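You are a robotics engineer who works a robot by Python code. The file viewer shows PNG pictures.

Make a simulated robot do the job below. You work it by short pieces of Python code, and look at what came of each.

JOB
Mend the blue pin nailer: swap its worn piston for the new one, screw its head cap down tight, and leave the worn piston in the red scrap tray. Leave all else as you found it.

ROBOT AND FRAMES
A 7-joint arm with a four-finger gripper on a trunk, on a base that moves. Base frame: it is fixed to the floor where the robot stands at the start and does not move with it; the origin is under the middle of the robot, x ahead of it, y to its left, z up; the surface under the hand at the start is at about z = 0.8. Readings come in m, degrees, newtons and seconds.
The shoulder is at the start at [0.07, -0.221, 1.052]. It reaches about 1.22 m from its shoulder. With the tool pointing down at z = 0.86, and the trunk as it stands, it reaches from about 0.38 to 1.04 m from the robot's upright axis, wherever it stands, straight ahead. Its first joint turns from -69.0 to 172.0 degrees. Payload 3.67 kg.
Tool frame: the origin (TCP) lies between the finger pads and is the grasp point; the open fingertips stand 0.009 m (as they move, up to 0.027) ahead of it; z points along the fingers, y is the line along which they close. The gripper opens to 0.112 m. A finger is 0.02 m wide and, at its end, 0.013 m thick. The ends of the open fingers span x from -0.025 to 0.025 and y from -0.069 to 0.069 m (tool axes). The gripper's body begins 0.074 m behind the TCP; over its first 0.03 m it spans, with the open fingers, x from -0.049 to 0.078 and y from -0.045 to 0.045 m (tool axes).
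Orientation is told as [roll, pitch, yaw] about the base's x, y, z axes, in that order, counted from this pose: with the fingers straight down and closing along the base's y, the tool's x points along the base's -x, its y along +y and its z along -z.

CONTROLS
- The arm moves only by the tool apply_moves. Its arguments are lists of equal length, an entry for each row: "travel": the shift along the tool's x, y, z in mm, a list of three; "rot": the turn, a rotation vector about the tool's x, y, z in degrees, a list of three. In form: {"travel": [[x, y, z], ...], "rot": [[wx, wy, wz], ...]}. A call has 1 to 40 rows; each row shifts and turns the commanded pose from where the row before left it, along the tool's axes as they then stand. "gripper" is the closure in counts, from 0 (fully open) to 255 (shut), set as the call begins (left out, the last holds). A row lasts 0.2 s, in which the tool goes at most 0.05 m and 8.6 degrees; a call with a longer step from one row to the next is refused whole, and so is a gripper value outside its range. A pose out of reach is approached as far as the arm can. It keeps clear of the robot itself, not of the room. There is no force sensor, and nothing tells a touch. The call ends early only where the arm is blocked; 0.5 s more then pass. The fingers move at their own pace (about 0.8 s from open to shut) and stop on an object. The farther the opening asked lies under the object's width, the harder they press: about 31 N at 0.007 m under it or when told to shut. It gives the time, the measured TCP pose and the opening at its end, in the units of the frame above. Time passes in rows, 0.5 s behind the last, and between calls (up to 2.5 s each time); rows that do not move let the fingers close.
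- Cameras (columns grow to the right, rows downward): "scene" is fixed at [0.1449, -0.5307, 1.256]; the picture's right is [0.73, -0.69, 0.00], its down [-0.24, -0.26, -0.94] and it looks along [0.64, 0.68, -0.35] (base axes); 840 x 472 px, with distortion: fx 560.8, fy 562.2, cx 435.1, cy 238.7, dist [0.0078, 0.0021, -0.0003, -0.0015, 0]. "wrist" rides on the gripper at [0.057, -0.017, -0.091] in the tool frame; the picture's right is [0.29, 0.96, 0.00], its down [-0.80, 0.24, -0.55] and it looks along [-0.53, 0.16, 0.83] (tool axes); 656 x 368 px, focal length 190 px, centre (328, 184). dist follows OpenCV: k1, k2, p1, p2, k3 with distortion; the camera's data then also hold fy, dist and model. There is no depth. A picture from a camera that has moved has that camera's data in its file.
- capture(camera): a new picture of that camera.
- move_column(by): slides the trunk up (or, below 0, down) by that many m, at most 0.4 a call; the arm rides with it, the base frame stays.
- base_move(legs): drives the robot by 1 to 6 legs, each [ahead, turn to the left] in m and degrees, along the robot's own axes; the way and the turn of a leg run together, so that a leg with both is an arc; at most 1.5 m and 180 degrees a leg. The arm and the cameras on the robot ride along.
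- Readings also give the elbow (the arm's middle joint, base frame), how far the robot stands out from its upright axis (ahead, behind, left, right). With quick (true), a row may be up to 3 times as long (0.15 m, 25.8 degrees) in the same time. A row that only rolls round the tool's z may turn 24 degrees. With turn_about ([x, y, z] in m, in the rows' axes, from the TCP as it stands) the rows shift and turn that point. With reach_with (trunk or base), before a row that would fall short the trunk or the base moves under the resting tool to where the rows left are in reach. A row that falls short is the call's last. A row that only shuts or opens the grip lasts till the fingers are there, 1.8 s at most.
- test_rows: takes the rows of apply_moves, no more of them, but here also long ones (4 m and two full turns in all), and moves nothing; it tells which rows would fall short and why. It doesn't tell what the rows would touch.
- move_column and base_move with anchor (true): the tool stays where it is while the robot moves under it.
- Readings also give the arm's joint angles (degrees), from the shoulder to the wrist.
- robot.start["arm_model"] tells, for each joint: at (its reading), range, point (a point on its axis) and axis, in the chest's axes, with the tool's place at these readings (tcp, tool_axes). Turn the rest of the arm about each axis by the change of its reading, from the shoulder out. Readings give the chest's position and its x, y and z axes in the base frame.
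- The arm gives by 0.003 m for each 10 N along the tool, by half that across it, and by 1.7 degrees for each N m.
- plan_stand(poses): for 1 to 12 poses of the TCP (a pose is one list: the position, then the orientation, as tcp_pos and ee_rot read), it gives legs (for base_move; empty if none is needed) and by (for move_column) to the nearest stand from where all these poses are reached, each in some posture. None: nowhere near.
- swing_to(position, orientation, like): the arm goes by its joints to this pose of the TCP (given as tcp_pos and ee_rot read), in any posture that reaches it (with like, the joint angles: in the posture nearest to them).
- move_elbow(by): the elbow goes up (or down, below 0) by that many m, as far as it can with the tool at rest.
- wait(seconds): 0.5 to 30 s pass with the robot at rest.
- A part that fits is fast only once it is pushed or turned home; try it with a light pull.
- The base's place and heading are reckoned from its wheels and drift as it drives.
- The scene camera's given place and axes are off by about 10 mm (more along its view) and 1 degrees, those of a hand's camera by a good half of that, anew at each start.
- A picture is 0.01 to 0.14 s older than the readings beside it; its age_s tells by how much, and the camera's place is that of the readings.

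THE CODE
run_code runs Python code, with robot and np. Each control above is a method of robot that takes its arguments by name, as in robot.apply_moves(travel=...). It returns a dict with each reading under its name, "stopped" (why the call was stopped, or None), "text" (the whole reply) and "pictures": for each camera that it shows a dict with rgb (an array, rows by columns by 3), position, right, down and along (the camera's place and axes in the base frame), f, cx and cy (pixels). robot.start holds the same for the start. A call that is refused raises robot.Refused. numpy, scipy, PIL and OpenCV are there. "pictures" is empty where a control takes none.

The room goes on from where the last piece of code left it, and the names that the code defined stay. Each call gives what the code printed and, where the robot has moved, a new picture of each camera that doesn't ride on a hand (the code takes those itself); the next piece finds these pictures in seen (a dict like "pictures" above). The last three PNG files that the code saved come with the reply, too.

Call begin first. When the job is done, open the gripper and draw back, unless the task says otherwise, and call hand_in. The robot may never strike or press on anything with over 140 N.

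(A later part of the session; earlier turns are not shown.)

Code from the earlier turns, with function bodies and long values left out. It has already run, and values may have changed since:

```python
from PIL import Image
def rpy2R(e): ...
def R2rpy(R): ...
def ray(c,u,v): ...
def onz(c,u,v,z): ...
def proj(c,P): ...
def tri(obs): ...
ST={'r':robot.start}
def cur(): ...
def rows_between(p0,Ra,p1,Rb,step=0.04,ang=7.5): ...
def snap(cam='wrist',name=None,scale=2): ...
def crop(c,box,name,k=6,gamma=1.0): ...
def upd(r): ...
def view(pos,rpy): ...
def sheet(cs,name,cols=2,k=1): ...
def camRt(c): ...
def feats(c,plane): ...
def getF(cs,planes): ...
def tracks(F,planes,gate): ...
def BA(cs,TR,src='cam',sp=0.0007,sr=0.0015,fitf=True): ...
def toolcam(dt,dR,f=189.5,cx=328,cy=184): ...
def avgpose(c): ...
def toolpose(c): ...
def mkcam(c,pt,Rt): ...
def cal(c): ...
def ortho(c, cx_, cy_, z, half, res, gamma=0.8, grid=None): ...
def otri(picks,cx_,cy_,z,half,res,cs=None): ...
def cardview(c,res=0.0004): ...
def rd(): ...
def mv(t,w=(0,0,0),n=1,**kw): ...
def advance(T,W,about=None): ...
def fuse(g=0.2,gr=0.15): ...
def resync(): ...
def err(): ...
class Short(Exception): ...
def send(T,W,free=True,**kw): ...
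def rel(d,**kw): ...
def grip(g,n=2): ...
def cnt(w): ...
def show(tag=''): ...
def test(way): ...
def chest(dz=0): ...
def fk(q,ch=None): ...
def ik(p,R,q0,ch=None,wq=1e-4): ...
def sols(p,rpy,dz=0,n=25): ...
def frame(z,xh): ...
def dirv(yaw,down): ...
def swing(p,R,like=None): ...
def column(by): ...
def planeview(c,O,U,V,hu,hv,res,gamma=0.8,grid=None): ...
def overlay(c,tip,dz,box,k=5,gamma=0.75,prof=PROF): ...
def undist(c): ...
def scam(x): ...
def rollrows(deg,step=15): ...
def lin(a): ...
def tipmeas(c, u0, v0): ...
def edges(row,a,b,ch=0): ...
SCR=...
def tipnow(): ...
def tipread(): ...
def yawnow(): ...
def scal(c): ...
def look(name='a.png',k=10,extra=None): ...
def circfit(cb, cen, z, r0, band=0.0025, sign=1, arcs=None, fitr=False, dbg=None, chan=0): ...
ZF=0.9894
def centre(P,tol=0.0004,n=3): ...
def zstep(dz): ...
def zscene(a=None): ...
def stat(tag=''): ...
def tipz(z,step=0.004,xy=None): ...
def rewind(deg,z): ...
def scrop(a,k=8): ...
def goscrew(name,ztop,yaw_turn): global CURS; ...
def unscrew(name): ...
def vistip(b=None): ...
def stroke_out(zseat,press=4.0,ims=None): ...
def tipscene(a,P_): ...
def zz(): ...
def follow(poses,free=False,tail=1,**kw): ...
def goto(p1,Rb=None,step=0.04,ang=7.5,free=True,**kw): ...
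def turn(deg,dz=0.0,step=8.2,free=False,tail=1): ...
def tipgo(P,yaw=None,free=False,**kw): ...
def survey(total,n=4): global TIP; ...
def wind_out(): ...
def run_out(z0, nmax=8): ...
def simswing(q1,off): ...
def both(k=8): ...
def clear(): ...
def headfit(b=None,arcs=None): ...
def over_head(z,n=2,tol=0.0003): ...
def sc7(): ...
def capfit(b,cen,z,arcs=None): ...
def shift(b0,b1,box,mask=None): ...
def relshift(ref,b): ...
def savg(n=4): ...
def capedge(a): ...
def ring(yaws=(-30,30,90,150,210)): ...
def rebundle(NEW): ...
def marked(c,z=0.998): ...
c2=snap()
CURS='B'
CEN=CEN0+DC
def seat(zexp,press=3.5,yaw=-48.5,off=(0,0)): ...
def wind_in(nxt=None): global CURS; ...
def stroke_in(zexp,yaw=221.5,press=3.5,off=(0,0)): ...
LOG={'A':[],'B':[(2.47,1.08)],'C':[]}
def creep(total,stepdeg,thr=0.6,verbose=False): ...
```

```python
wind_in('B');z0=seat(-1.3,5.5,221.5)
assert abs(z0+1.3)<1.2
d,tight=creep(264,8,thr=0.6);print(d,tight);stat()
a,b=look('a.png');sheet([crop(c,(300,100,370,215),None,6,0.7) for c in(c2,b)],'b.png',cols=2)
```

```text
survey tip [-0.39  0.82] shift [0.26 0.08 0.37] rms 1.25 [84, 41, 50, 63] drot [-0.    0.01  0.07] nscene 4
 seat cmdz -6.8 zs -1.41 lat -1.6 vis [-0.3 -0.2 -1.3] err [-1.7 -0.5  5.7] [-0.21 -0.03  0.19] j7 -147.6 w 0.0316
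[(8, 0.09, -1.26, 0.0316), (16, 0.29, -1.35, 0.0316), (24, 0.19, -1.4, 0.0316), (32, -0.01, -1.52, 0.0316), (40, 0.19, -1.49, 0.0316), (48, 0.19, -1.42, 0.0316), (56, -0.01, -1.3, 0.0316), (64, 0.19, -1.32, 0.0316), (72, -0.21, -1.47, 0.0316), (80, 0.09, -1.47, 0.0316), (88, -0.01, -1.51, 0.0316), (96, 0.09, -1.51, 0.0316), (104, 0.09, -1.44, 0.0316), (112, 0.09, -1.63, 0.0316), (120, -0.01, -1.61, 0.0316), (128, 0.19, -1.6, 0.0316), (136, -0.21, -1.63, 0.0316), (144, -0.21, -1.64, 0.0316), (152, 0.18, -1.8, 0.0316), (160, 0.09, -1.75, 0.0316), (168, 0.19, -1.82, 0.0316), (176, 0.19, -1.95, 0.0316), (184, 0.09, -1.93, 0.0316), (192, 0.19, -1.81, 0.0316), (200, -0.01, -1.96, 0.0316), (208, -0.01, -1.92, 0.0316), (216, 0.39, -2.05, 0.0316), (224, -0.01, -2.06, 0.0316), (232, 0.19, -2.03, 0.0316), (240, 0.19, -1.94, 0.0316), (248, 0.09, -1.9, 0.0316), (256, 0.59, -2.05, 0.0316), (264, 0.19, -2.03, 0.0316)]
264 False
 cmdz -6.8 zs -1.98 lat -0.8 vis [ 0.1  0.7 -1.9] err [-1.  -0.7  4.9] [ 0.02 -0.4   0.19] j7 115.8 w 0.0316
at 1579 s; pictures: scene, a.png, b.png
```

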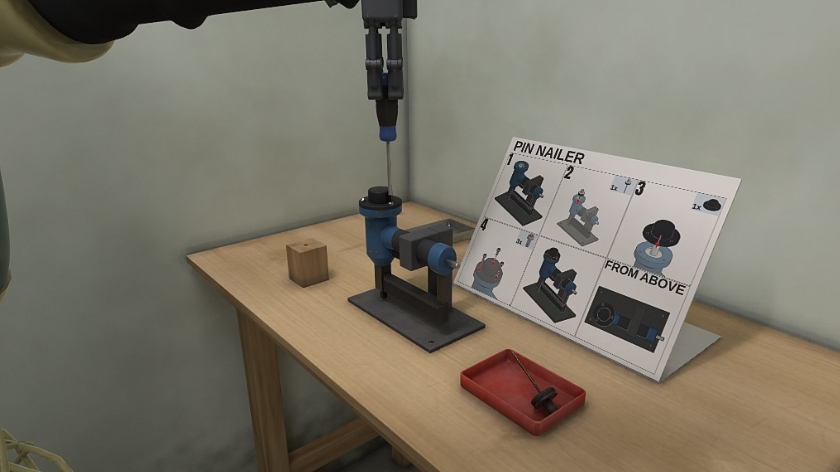

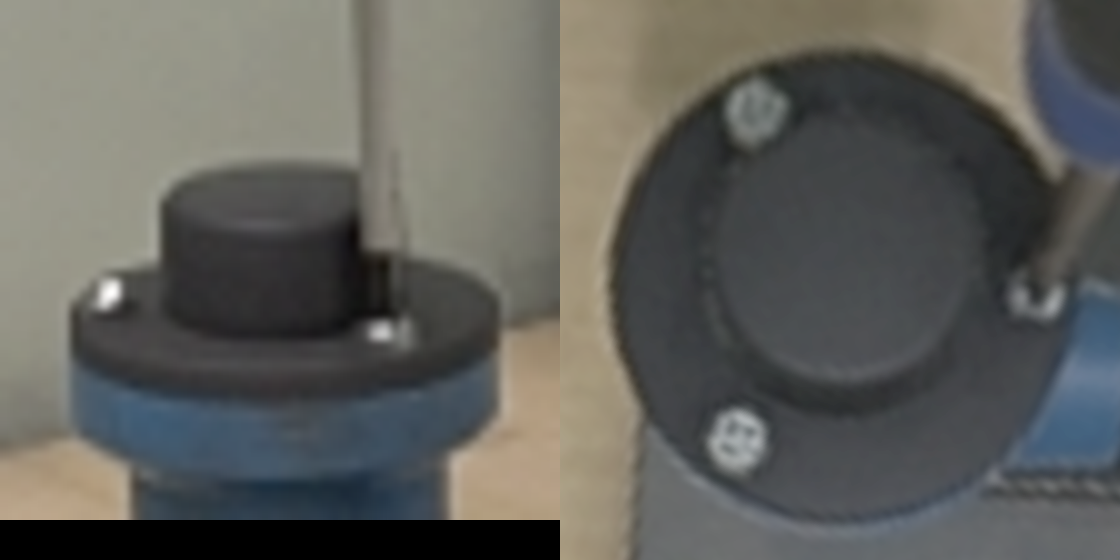

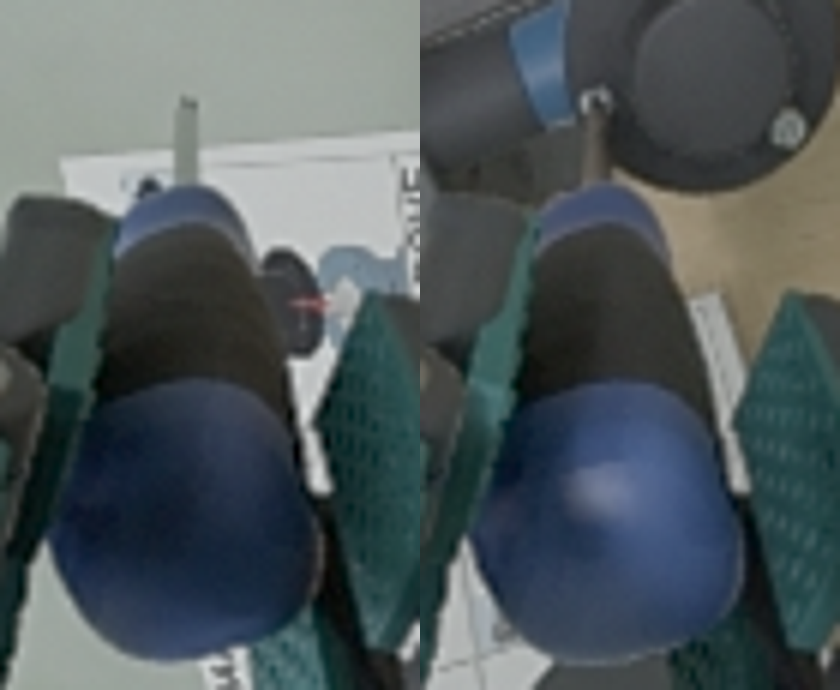

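```python
d,tight=creep(48,4,thr=0.75);print(d,tight);stat()
a,b=look('a.png');sheet([crop(c,(300,100,370,215),None,6,0.7) for c in(c2,b)],'b.png',cols=2)
```

```text
[(4, 0.39, -2.02, 0.0316), (8, 0.59, -2.04, 0.0316), (12, 0.19, -2.03, 0.0316), (16, 0.09, -2.04, 0.0316), (20, 0.29, -2.0, 0.0316), (24, 0.59, -2.0, 0.0316), (28, 0.19, -2.04, 0.0316), (32, 0.29, -1.9, 0.0316), (36, 0.19, -2.01, 0.0316), (40, 0.59, -1.96, 0.0316), (44, 0.09, -2.15, 0.0316), (48, 0.39, -2.02, 0.0316)]
48 False
 cmdz -6.8 zs -2.04 lat -1.7 vis [ 0.   0.5 -2.1] err [-0.5  0.1  4.6] [-0.1  -0.57  0.39] j7 163.9 w 0.0316
at 1586 s; pictures: scene, a.png, b.png
```

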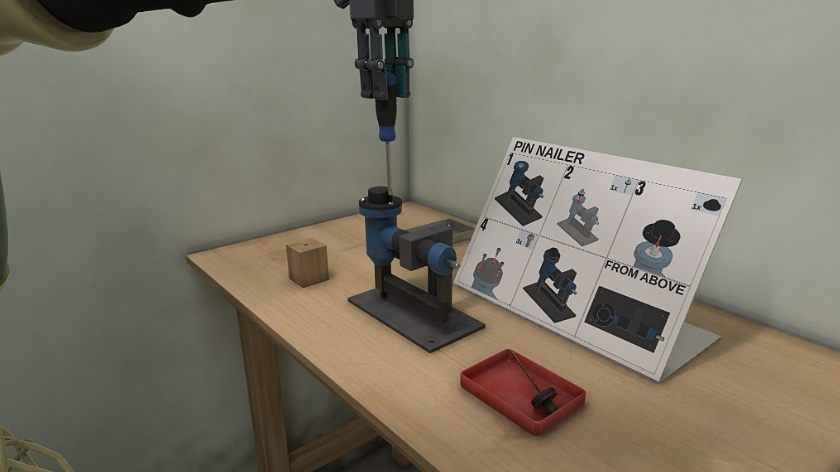

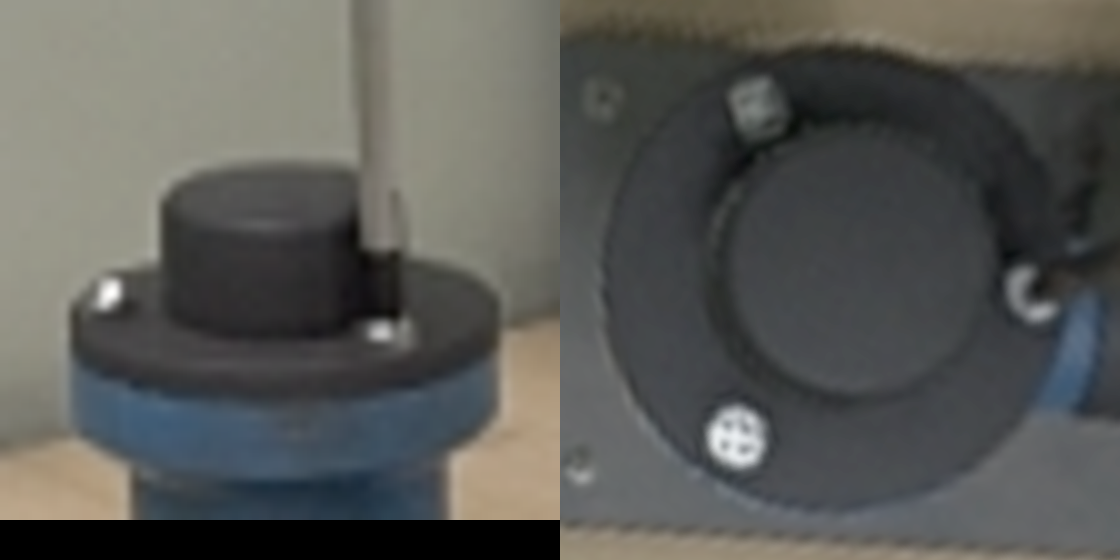

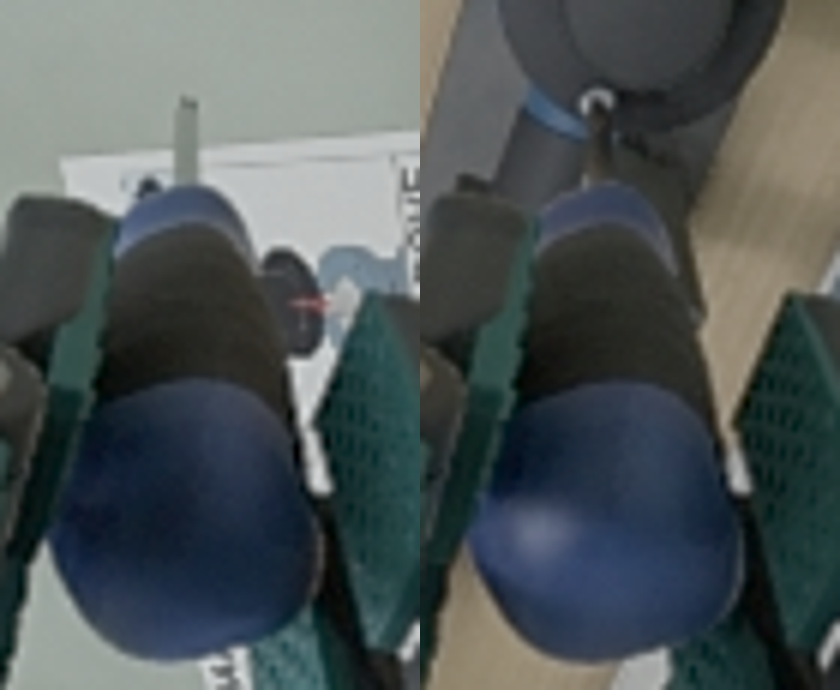

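```python
def closelook(name):
    tipz((tipnow()[2]-0.9942)*1000+10,step=0.003);tipz(40,step=0.008)
    y=yawnow();y=y+360 if y<-110 else y
    turn(0-y)
    goto([0.79,0.20,1.23],[0,0,0],free=False);goto([0.79,0.20,1.022],step=0.02,free=False)
    goto([0.782,0.20,1.022],step=0.004,free=False);send([[0,0,0]],[[0,0,0]],free=False)
    V=cal(snap());ce=circfit(V,CEN,ZF,0.036)[0]-CEN
    im=np.hstack([ortho(V,*(SCR[k][:2]+ce),0.9942,0.007,0.00004,0.8) for k in 'ABC'])
    goto([0.79,0.20,1.022],step=0.004,free=False);goto([0.79,0.20,1.235],step=0.02,free=False)
    Image.fromarray(im).save(name);return V,im
print(yawnow())
V,imA=closelook('a.png');Image.fromarray(V['rgb']).resize((1312,736)).save('b.png')
```

```text
-90.48568217787005
at 1601 s; pictures: scene, a.png, b.png
```

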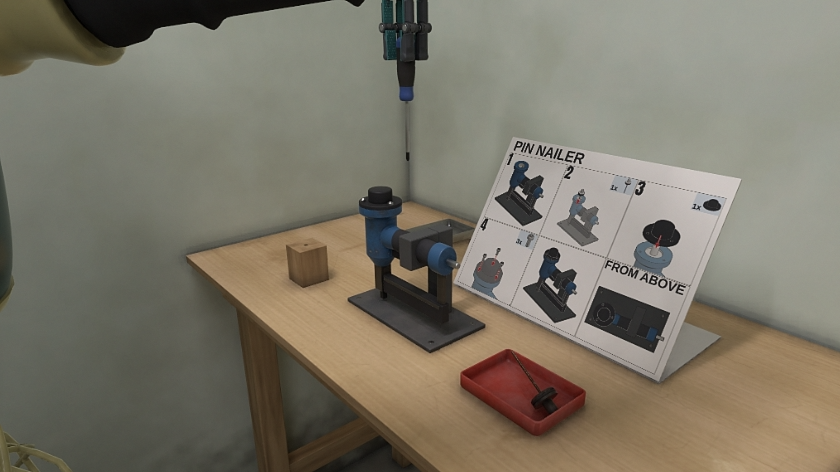

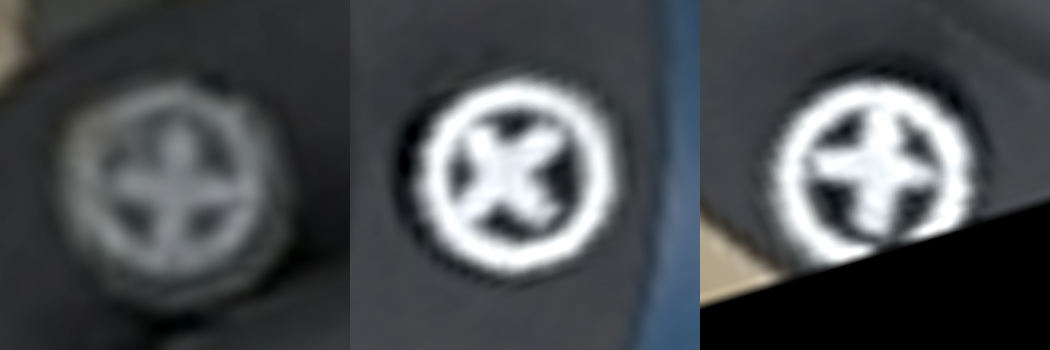

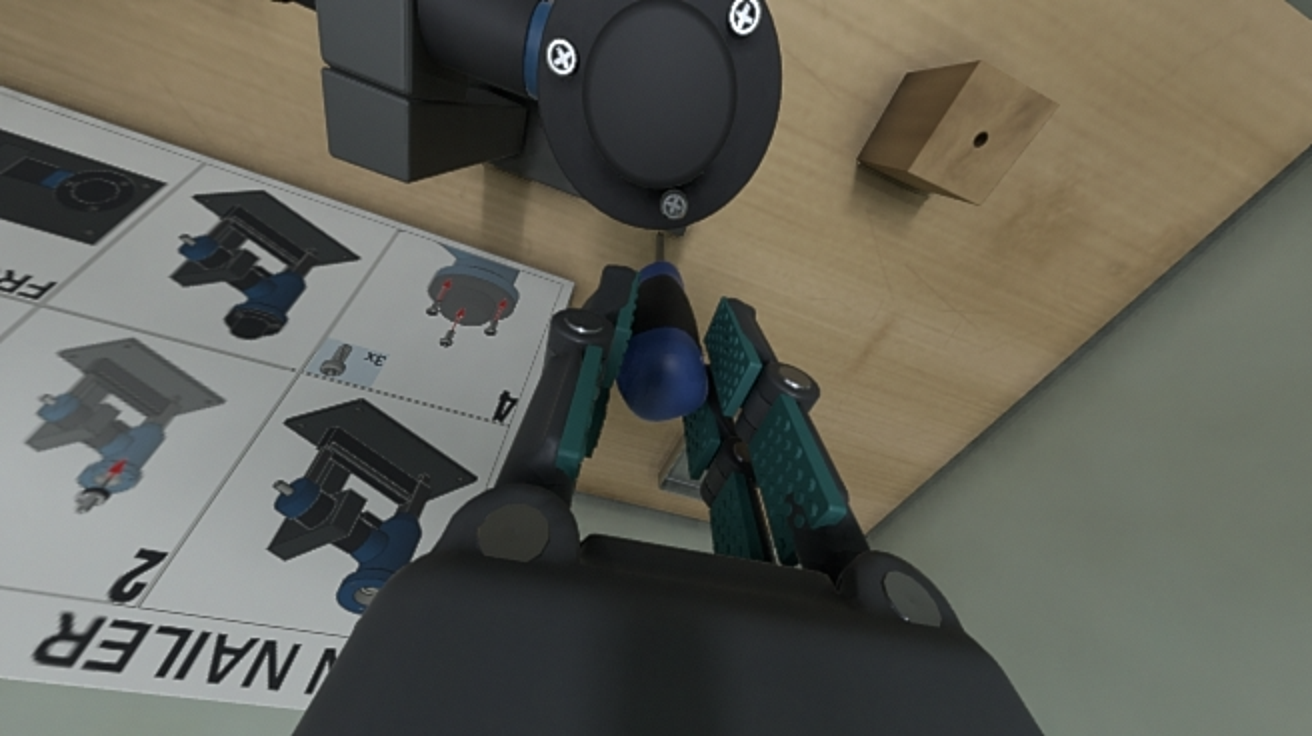

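```python
def approach(nm,yaw):
    global CURS
    CURS=nm;S_=SCR[nm]
    y=yawnow();y=y+360 if y<-110 else y
    tipgo([S_[0],S_[1],0.9942+0.04],step=0.015);turn(-48.5-y)
    tipgo([S_[0],S_[1],0.9942+0.038],-48.5);survey(270)
    turn(yaw-221.5);tipgo([S_[0],S_[1],0.9942+0.03],yaw,step=0.005)
def creep2(total,stepdeg,base=0.08,thr=0.85):
    done=0;log=[];zs0=zscene()[0];es=[]
    while done<total-0.01:
        turn(-stepdeg);done+=stepdeg
        e=err()[1][2]-base;es.append(e);w=ST['r']['gripper_width'];zs=zscene()[0];log.append((done,round(float(e),2),round(float(zs),2),w))
        why='torque' if np.mean(es[-2:])>thr else 'hand slip' if abs(w-0.0316)>0.00025 else 'cam-out' if zs-zs0>0.7 else None
        if why: break
    print(log);return done,why
approach('B',179.5);z0=seat(-1.7,6.0,179.5)
assert z0<-0.9
print(creep2(150,5));stat()
a,b=look('a.png');sheet([crop(c,(300,100,370,215),None,6,0.7) for c in(c2,b)],'b.png',cols=2)
```

```text
survey tip [-0.3   1.01] shift [-0.46 -0.3  -0.25] rms 0.67 [81, 36, 43, 68] drot [-0.   -0.04  0.08] nscene 4
 seat cmdz -7.7 zs -1.74 lat -2.4 vis [ 0.3  0.  -2.2] err [0.4 0.3 4.9] [-0.2  -0.05  0.03] j7 -105.8 w 0.0316
[(5, 0.45, -1.74, 0.0316), (10, 0.65, -1.69, 0.0316), (15, 0.25, -1.65, 0.0316), (20, 0.35, -1.7, 0.0316), (25, 0.45, -1.61, 0.0316), (30, 0.55, -1.6, 0.0316), (35, 0.65, -1.62, 0.0316), (40, 0.25, -1.61, 0.0316), (45, 0.55, -1.71, 0.0316), (50, 0.65, -1.69, 0.0316), (55, 0.45, -1.51, 0.0316), (60, 0.45, -1.59, 0.0316), (65, 0.55, -1.62, 0.0316), (70, 0.65, -1.65, 0.0316), (75, 0.65, -1.71, 0.0316), (80, 0.45, -1.71, 0.0316), (85, 0.65, -1.72, 0.0316), (90, 0.25, -1.72, 0.0316), (95, 0.75, -1.76, 0.0316), (100, 1.05, -1.82, 0.0316)]
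(100, 'torque')
 cmdz -7.7 zs -1.83 lat -1.3 vis [ 0.9  1.9 -2.5] err [-0.9 -0.3  5.5] [ 0.18 -0.08  1.13] j7 -7.2 w 0.0316
at 1631 s; pictures: scene, a.png, b.png
```

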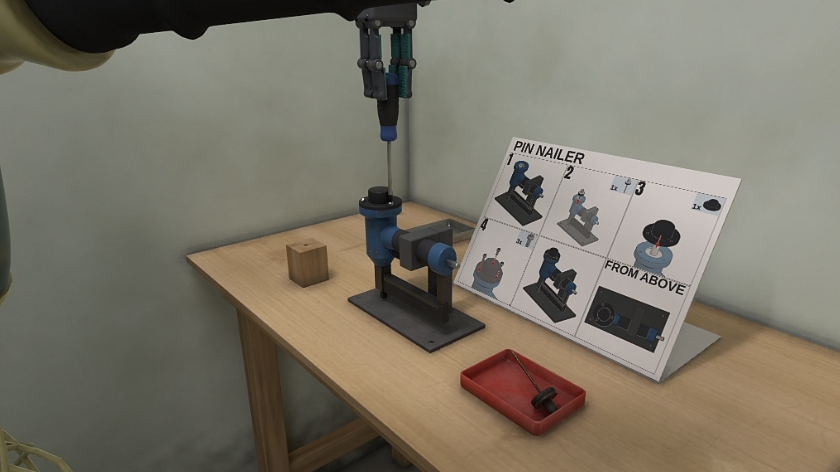

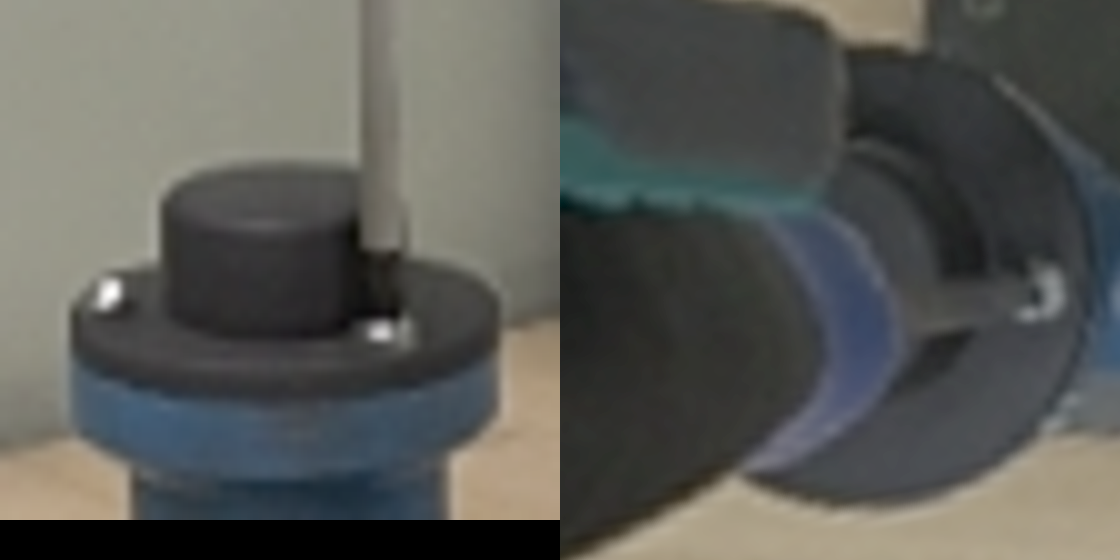

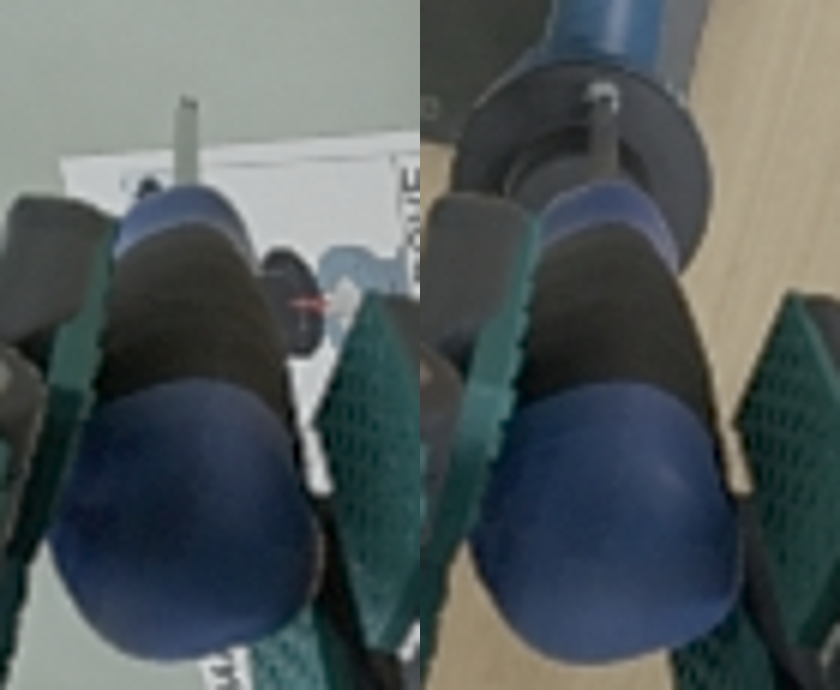

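```python
for k in range(3):
    turn(-2);stat()
    if err()[1][2]>1.5: break
a,b=look(None);sheet([crop(c,(300,100,370,215),None,6,0.7) for c in(c2,b)],'b.png',cols=2)
```

```text
cmdz -7.7 zs -1.75 lat -1.1 vis [ 1.3  2.3 -2.6] err [-0.7 -0.2  5.5] [ 0.4  -0.04  0.53] j7 -4.7 w 0.0316
 cmdz -7.7 zs -1.77 lat -1.0 vis [ 0.8  1.3 -1.8] err [-1.5  0.9  6.6] [-0.19  0.1   0.53] j7 -2.7 w 0.0316
 cmdz -7.7 zs -1.81 lat -1.0 vis [ 0.9  2.2 -3.1] err [-1.5  0.5  4. ] [0.1  0.02 0.83] j7 -0.9 w 0.0316
at 1633 s; pictures: scene, b.png
```

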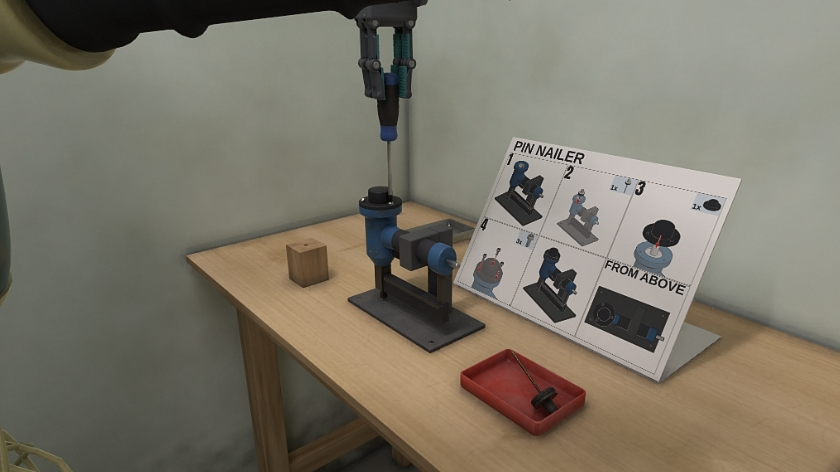

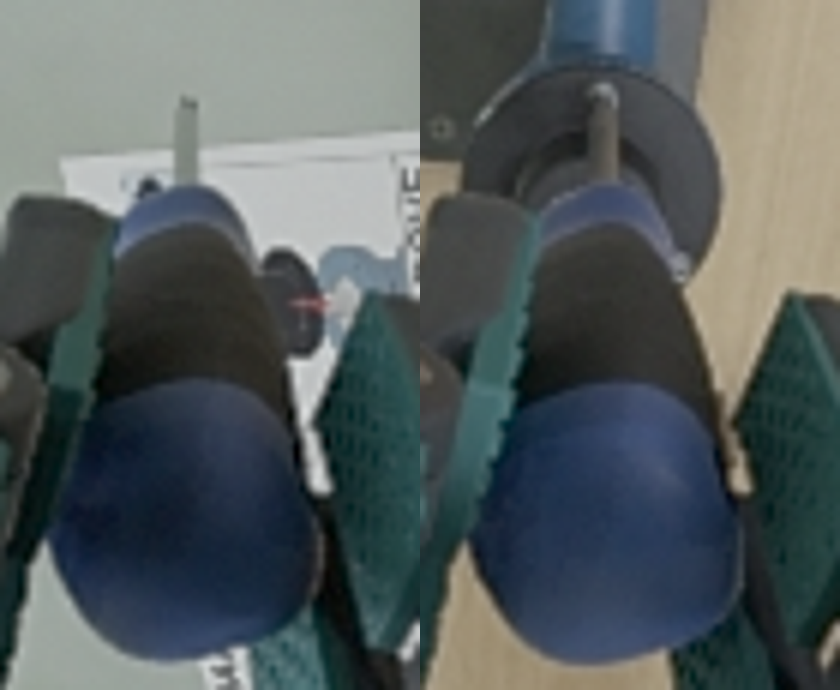

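```python
print(yawnow(),'cross if it followed',(yawnow()+43+45)%90-45)
turn(1.0)
V,imB=closelook('a.png')
```

```text
73.46529858245688 cross if it followed 26.46529858245688
at 1648 s; pictures: scene, a.png
```

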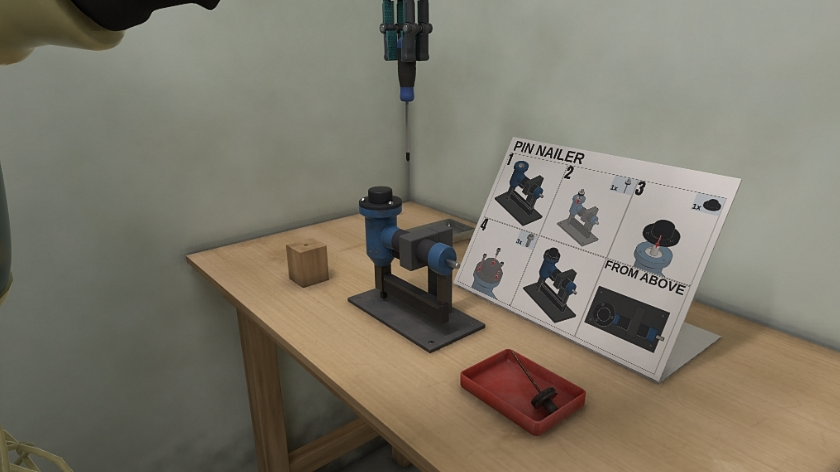

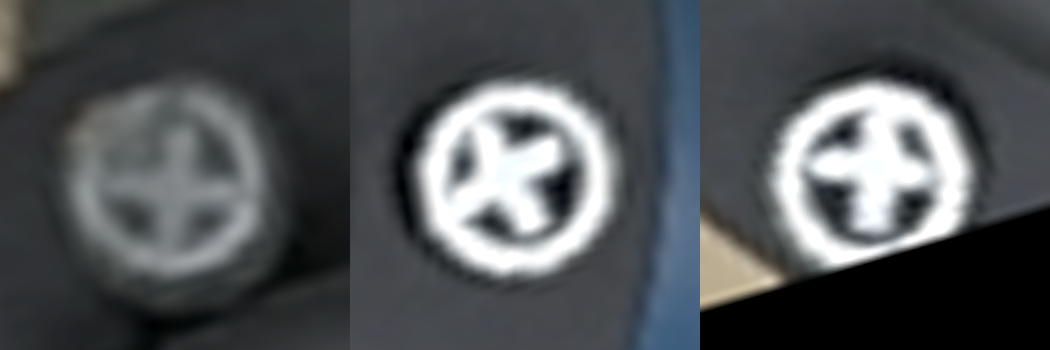

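```python
def baseline(n=4):
    es=[]
    for k in range(n):
        turn(2 if k%2==0 else -2);es.append(err()[1][2])
    return float(np.mean(es))
def creep2(total,stepdeg,base=0.08,thr=0.85):
    done=0;log=[];zs0=zscene()[0];es=[]
    while done<total-0.01:
        turn(-stepdeg);done+=stepdeg
        e=err()[1][2]-base;es.append(e);w=ST['r']['gripper_width'];zs=zscene()[0];log.append((done,round(float(e),2),round(float(zs),2),w))
        why='torque' if len(es)>2 and np.mean(es[-3:])>thr else 'hand slip' if abs(w-0.0316)>0.00025 else 'cam-out' if zs-zs0>0.7 else None
        if why: break
    print(log);return done,why
approach('B',73.5+90+2);bs=baseline();print('base',bs)
z0=seat(-1.8,6.5,165.5)
assert z0<-0.9
print(creep2(150,6,bs,1.05));stat()
a,b=look('a.png');sheet([crop(c,(300,100,370,215),None,6,0.7) for c in(c2,b)],'b.png',cols=2)
```

```text
survey tip [0.01 0.93] shift [0.01 0.   0.09] rms 0.75 [74, 39, 36, 65] drot [-0.13  0.08 -0.13] nscene 4
base 0.08499999999999999
 seat cmdz -8.3 zs -1.66 lat -2.6 vis [ 0.1  0.7 -1.3] err [0.  0.2 6.9] [-0.04 -0.15  0.31] j7 -92.0 w 0.0316
[(6, 0.83, -1.78, 0.0316), (12, 0.53, -1.78, 0.0316), (18, 0.53, -1.77, 0.0316), (24, 0.83, -1.76, 0.0316), (30, 0.93, -1.64, 0.032)]
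(30, 'hand slip')
 cmdz -8.3 zs -1.65 lat -1.8 vis [ 0.1  1.2 -2.9] err [-0.8  0.7  6.1] [ 0.02 -0.09  1.01] j7 -62.7 w 0.032
at 1672 s; pictures: scene, a.png, b.png
```

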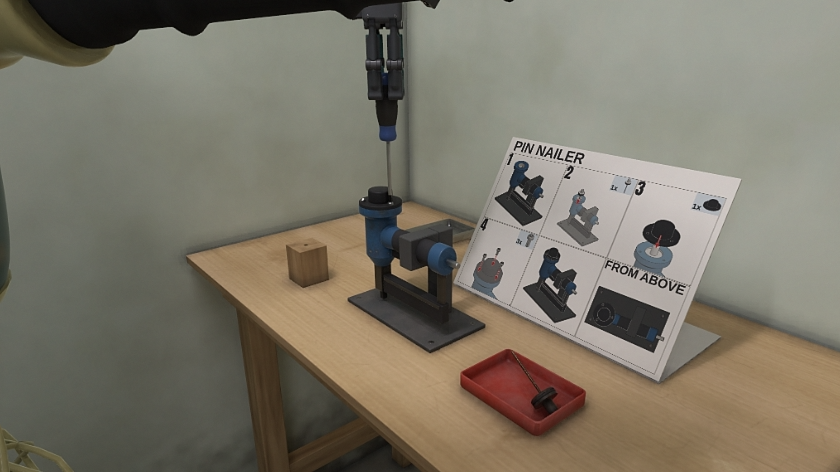

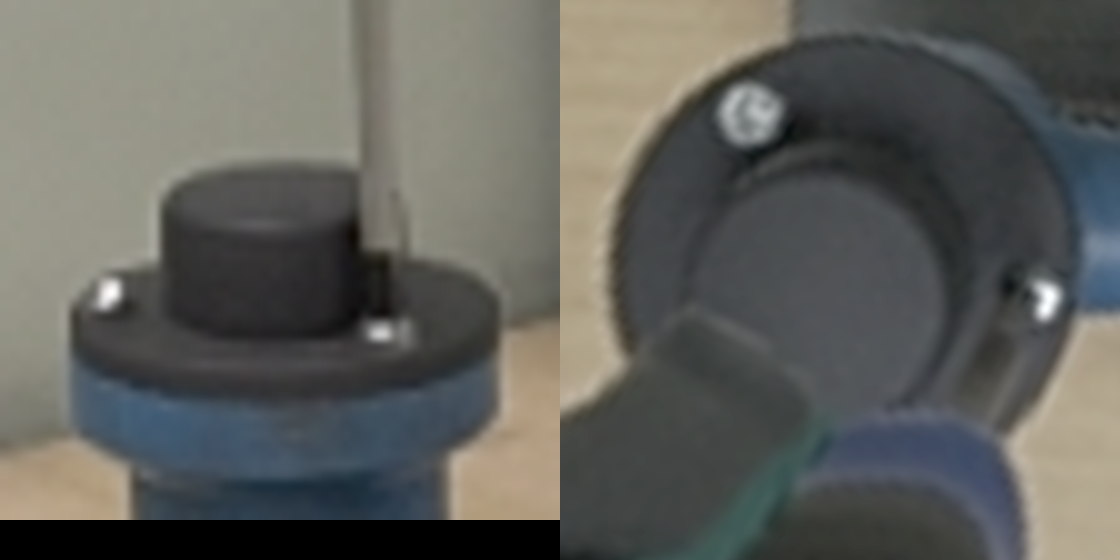

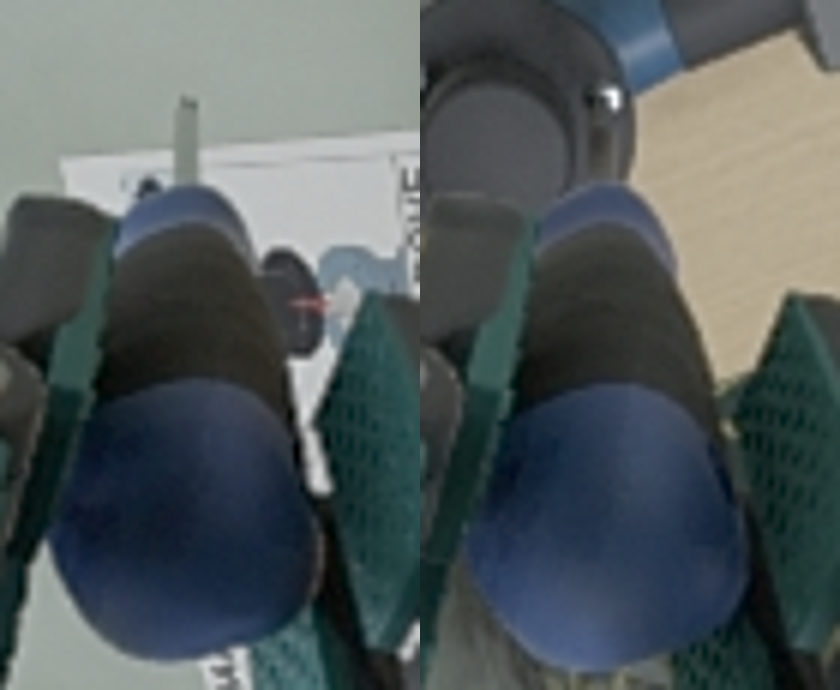

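```python
turn(1.0);tipz((tipnow()[2]-0.9942)*1000+10,step=0.003);tipz(40,step=0.008);show()
b1=snap()
V,imC=closelook('a.png');show()
approach('C',221.5);show();b2=snap()
sheet([crop(c,(300,100,370,215),None,6,0.7) for c in(c2,b1,b2)],'b.png',cols=3)
```

```text
t 1675.2 pos [0.707  0.1471 1.23  ] [-0.2, 0.1, 136.4] w 0.032 q [103.5, 65.4, 94.0, 119.9, -77.1, -101.1, -62.7] err [ 0.8 -1.4  0.8] [ 0.09 -0.16 -0.09]
 t 1690.8 pos [0.79   0.1999 1.2358] [0.1, -0.2, -0.2] w 0.032 q [109.3, 56.0, 85.3, 106.5, -76.6, -97.8, 69.0] err [-0.  -0.1  0.8] [ 0.13 -0.17 -0.19]
  survey tip [-0.19  0.66] shift [0.09 0.65 0.76] rms 0.37 [44, 59, 68, 49] drot [ 0.16 -0.   -0.02] nscene 4
 t 1705.6 pos [0.6841 0.1921 1.2185] [-0.2, 0.3, -138.7] w 0.032 q [98.6, 61.1, 99.6, 121.8, -77.3, -102.0, -141.1] err [ 1.  -0.7 -0.7] [ 0.35 -0.14 -0.17]
at 1706 s; pictures: scene, a.png, b.png
```

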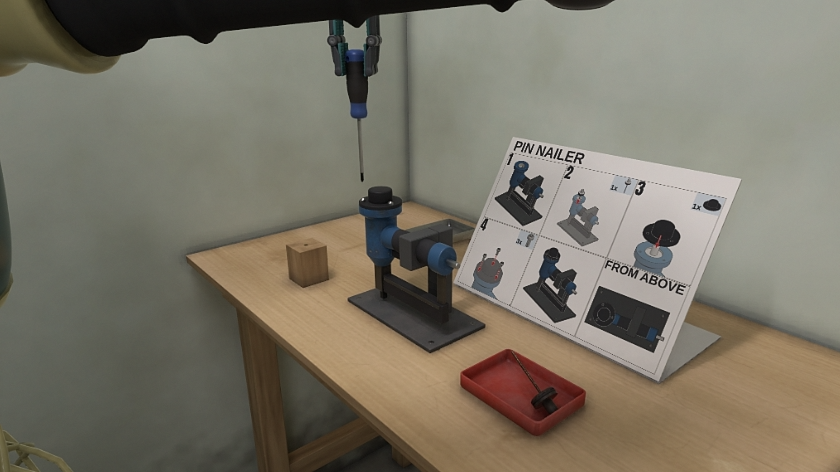

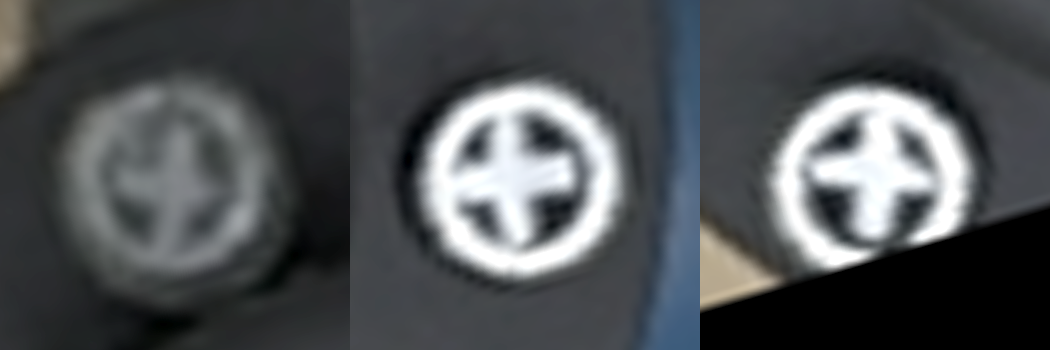

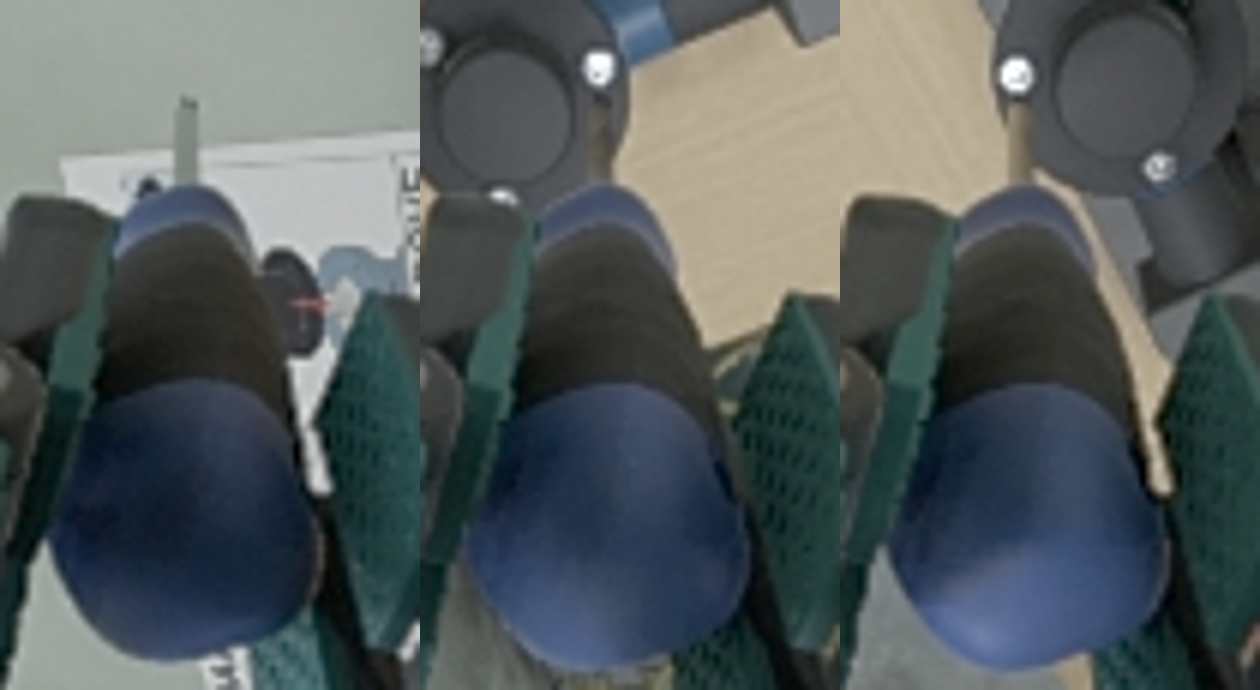

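```python
def creep3(total,stepdeg,base,thr):
    done=0;log=[];zs0=zscene()[0];es=[];w0=ST['r']['gripper_width'];why=None
    while done<total-0.01:
        d=min(stepdeg,total-done);turn(-d);done+=d
        e=err()[1][2]-base;es.append(e);w=ST['r']['gripper_width'];zs=zscene()[0];log.append((done,round(float(e),2),round(float(zs),1)))
        why='torque' if len(es)>2 and np.mean(es[-3:])>thr else 'hand slip' if abs(w-w0)>0.00025 else 'cam-out' if zs-zs0>0.9 else None
        if why: break
    print(log,w0,w);return done,why
upd(robot.move_elbow(by=0.08))
ROLLOFF=9
tipgo([*SCR['C'][:2],0.9942+0.038],221.5);survey(-270);tipgo([*SCR['C'][:2],0.9942+0.038],-48.5);survey(270)
y0=221.5-ROLLOFF+2;turn(y0-221.5);bs=baseline();print('base',bs)
z0=seat(-1.5,5.5,y0);assert z0<-0.6
d,why=creep3(272,16,bs,0.8);print(d,why);stat();yend=y0-d
if why is None:
    turn(1.0);wind_in();y1=yend+270+2;turn(y1-221.5);bs=baseline();print('base',bs)
    z0=seat(-1.9,6.5,y1);assert z0<-0.9
    d,why=creep3(240,6,bs,0.85);print(d,why);stat();yend=y1-d
a,b=look('a.png');sheet([crop(c,(300,100,370,215),None,6,0.7) for c in(b2,b)],'b.png',cols=2)
```

```text
survey tip [-0.13  0.53] shift [ 0.11 -0.41 -0.17] rms 0.53 [47, 66, 53, 44] drot [-0.03  0.08 -0.03] nscene 4
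  survey tip [-0.    0.55] shift [-0.28 -0.34  0.08] rms 0.61 [41, 61, 68, 44] drot [-0.02  0.04  0.06] nscene 4
base 0.010000000000000002
 seat cmdz -7.0 zs -1.25 lat -1.7 vis [ 0.4  0.3 -3. ] err [-0.7  1.5  3.4] [ 0.05 -0.37  0.21] j7 -136.3 w 0.032
[(16, -0.0, -1.2), (32, -0.1, -1.3), (48, 0.3, -1.5), (64, 0.1, -1.3), (80, -0.1, -1.5), (96, 0.1, -1.4), (112, 0.1, -1.4), (128, 0.1, -1.6), (144, -0.1, -1.8), (160, 0.1, -1.8), (176, -0.0, -1.7), (192, 0.1, -1.8), (208, -0.0, -2.0), (224, 0.3, -1.9), (240, 0.5, -2.0), (256, 0.2, -2.1), (272, 0.5, -2.0)] 0.032 0.032
272 None
 cmdz -7.0 zs -1.92 lat -0.9 vis [ 0.6 -0.5 -2.5] err [-0.7  0.8  4.9] [-0.23  0.05  0.51] j7 132.4 w 0.032
  survey tip [1.5  0.87] shift [ 0.42 -0.07 -0.01] rms 0.88 [43, 54, 67, 48] drot [-0.07 -0.04 -0.07] nscene 4
base 0.0
 seat cmdz -8.4 zs -2.00 lat -2.1 vis [ 0.1  0.4 -3.3] err [-1.1 -0.3  5.7] [ 0.1  -0.14  0.05] j7 -136.3 w 0.032
[(6, 0.45, -2.0), (12, 0.55, -2.0), (18, 0.45, -2.1), (24, 0.45, -2.2), (30, 0.35, -1.9), (36, 0.75, -2.0), (42, 0.65, -2.0), (48, 0.35, -1.9), (54, 0.55, -1.8), (60, 0.65, -1.8), (66, 0.45, -1.6), (72, 0.75, -1.6), (78, 0.55, -1.6), (84, 0.45, -1.6), (90, 0.75, -1.5), (96, 0.65, -1.5), (102, 0.45, -1.4), (108, 0.55, -1.5), (114, 0.95, -1.6), (120, 0.75, -1.7), (126, 1.05, -1.7)] 0.032 0.032
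126 torque
 cmdz -8.4 zs -1.70 lat -1.9 vis [ 0.6  1.5 -2.5] err [-2.2  1.3  5.5] [-0.02 -0.48  1.05] j7 -11.8 w 0.032
at 1779 s; pictures: scene, a.png, b.png
```

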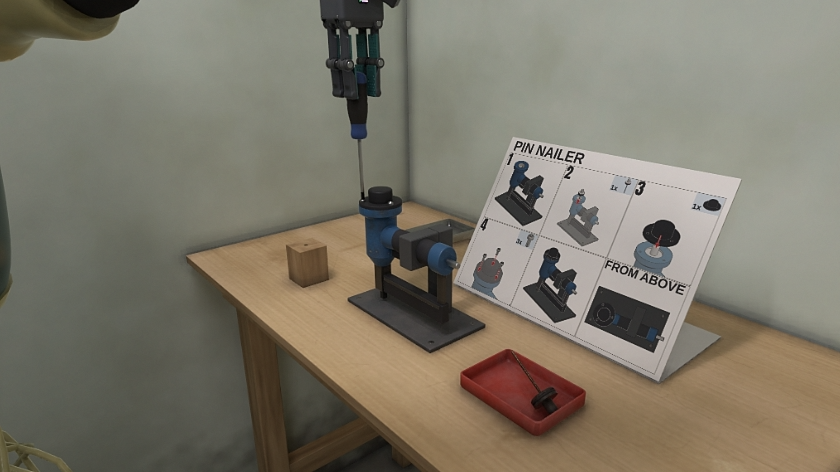

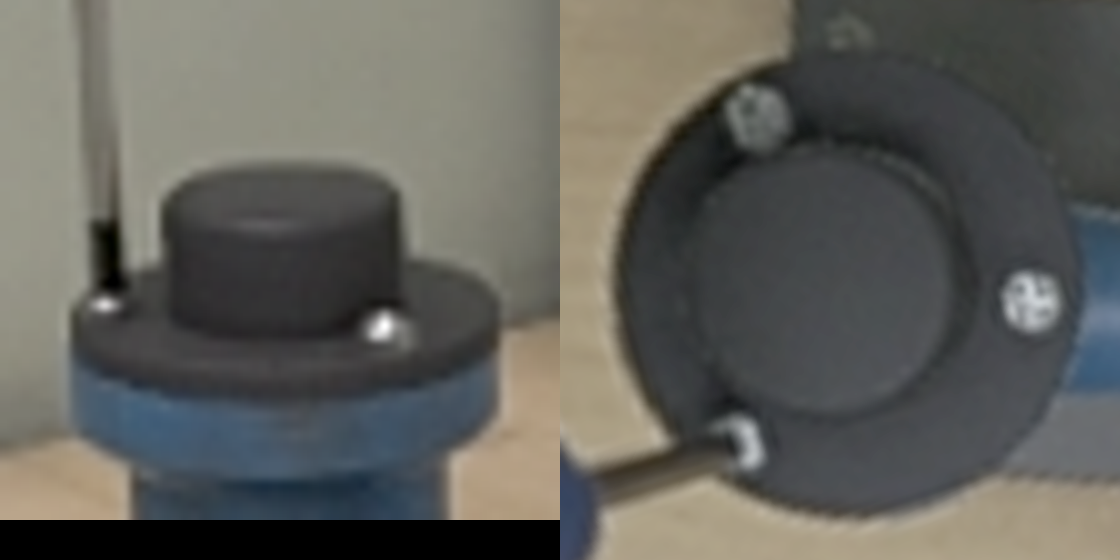

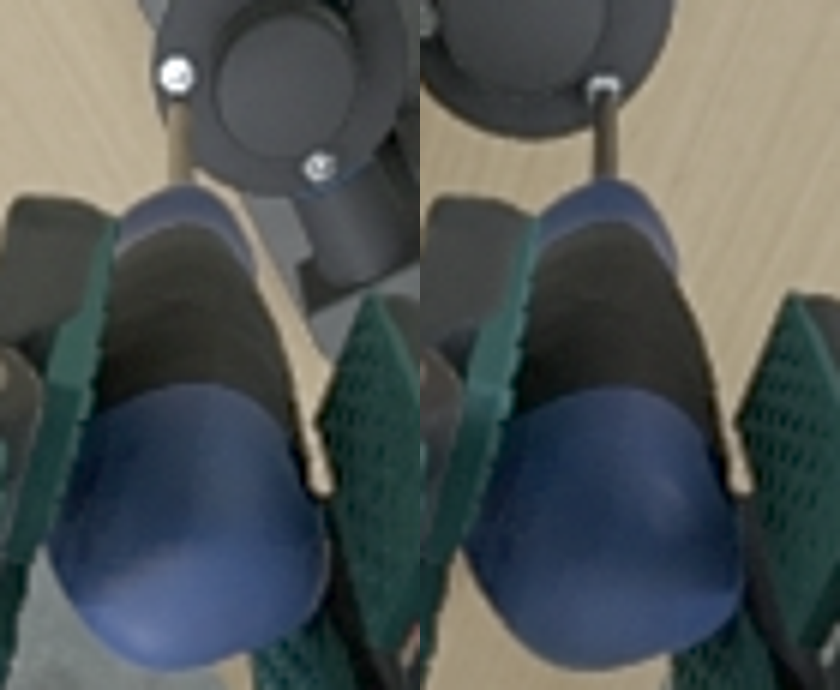

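```python
CEND=yend
turn(1.2);tipz((tipnow()[2]-0.9942)*1000+10,step=0.003);tipz(40,step=0.008)
approach('A',221.5);survey(-270);tipgo([*SCR['A'][:2],0.9942+0.038],-48.5);survey(270)
y0=221.5-ROLLOFF+1;turn(y0-221.5);bs=baseline();print('base',bs)
z0=seat(-1.2,5.5,y0);assert z0<-0.3
d,why=creep3(272,16,bs,0.8);print(d,why);stat();yend=y0-d
if why is None:
    turn(1.0);wind_in();y1=yend+270+2;turn(y1-221.5);bs=baseline();print('base',bs)
    z0=seat(-1.7,6.5,y1);assert z0<-0.7
    d,why=creep3(240,6,bs,0.85);print(d,why);stat();yend=y1-d
a,b=look('a.png');sheet([crop(c,(300,100,370,215),None,6,0.7) for c in(b2,b)],'b.png',cols=2)
```

```text
survey tip [1.81 1.03] shift [-0.23  0.07  0.73] rms 0.45 [64, 64, 46, 36] drot [-0.05 -0.03  0.02] nscene 4
  survey tip [1.38 1.11] shift [ 0.02 -0.01  0.23] rms 0.7 [38, 53, 66, 62] drot [0.03 0.   0.11] nscene 4
  survey tip [2.09 1.44] shift [ 0.26  0.54 -0.43] rms 0.39 [64, 62, 46, 39] drot [ 0.13 -0.08  0.  ] nscene 4
base -0.045
 seat cmdz -6.7 zs -1.30 lat -2.5 vis [-0.8 -1.4 -1.8] err [-0.5  0.2  4.4] [ 0.01 -0.02  0.08] j7 -140.0 w 0.032
[(16, 0.02, -1.3), (32, 0.12, -1.2), (48, -0.07, -1.2), (64, 0.02, -1.1), (80, 0.02, -1.1), (96, 0.02, -0.9), (112, -0.07, -0.9), (128, 0.33, -0.8), (144, 0.12, -0.8), (160, -0.07, -0.9), (176, 0.02, -1.0), (192, -0.07, -1.2), (208, -0.07, -1.5), (224, 0.12, -1.5), (240, 0.33, -1.7), (256, 0.22, -2.0), (272, 0.22, -2.1)] 0.032 0.032
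272 None
 cmdz -6.7 zs -2.12 lat -0.1 vis [ 0.1 -1.  -3.2] err [-0.8  0.5  3.1] [ 0.01 -0.02  0.18] j7 129.8 w 0.032
  survey tip [2.86 0.97] shift [-0.31  0.    0.16] rms 0.99 [66, 62, 56, 37] drot [-0.02 -0.01 -0.05] nscene 4
base -0.039999999999999994
 seat cmdz -8.2 zs -1.96 lat -2.4 vis [-1.2 -0.3 -2.3] err [-1.3 -0.2  6.5] [0.06 0.12 0.11] j7 -139.6 w 0.032
[(6, 0.35, -2.0), (12, 0.65, -1.9), (18, 0.15, -1.9), (24, 0.25, -1.8), (30, 0.65, -1.9), (36, 0.45, -1.9), (42, 0.35, -1.7), (48, 0.65, -1.6), (54, 0.35, -1.5), (60, 0.85, -1.5), (66, 0.65, -1.6), (72, 0.75, -1.4), (78, 0.55, -1.2), (84, 0.55, -1.3), (90, 0.55, -1.1), (96, 0.55, -1.2), (102, 0.55, -1.2), (108, 0.85, -1.1), (114, 0.75, -1.2), (120, 0.95, -1.1)] 0.032 0.032
120 torque
 cmdz -8.2 zs -1.08 lat -2.7 vis [-0.1  0.2 -2.7] err [-1.7  0.1  5.3] [-0.04 -0.42  0.91] j7 -20.8 w 0.032
at 1869 s; pictures: scene, a.png, b.png
```

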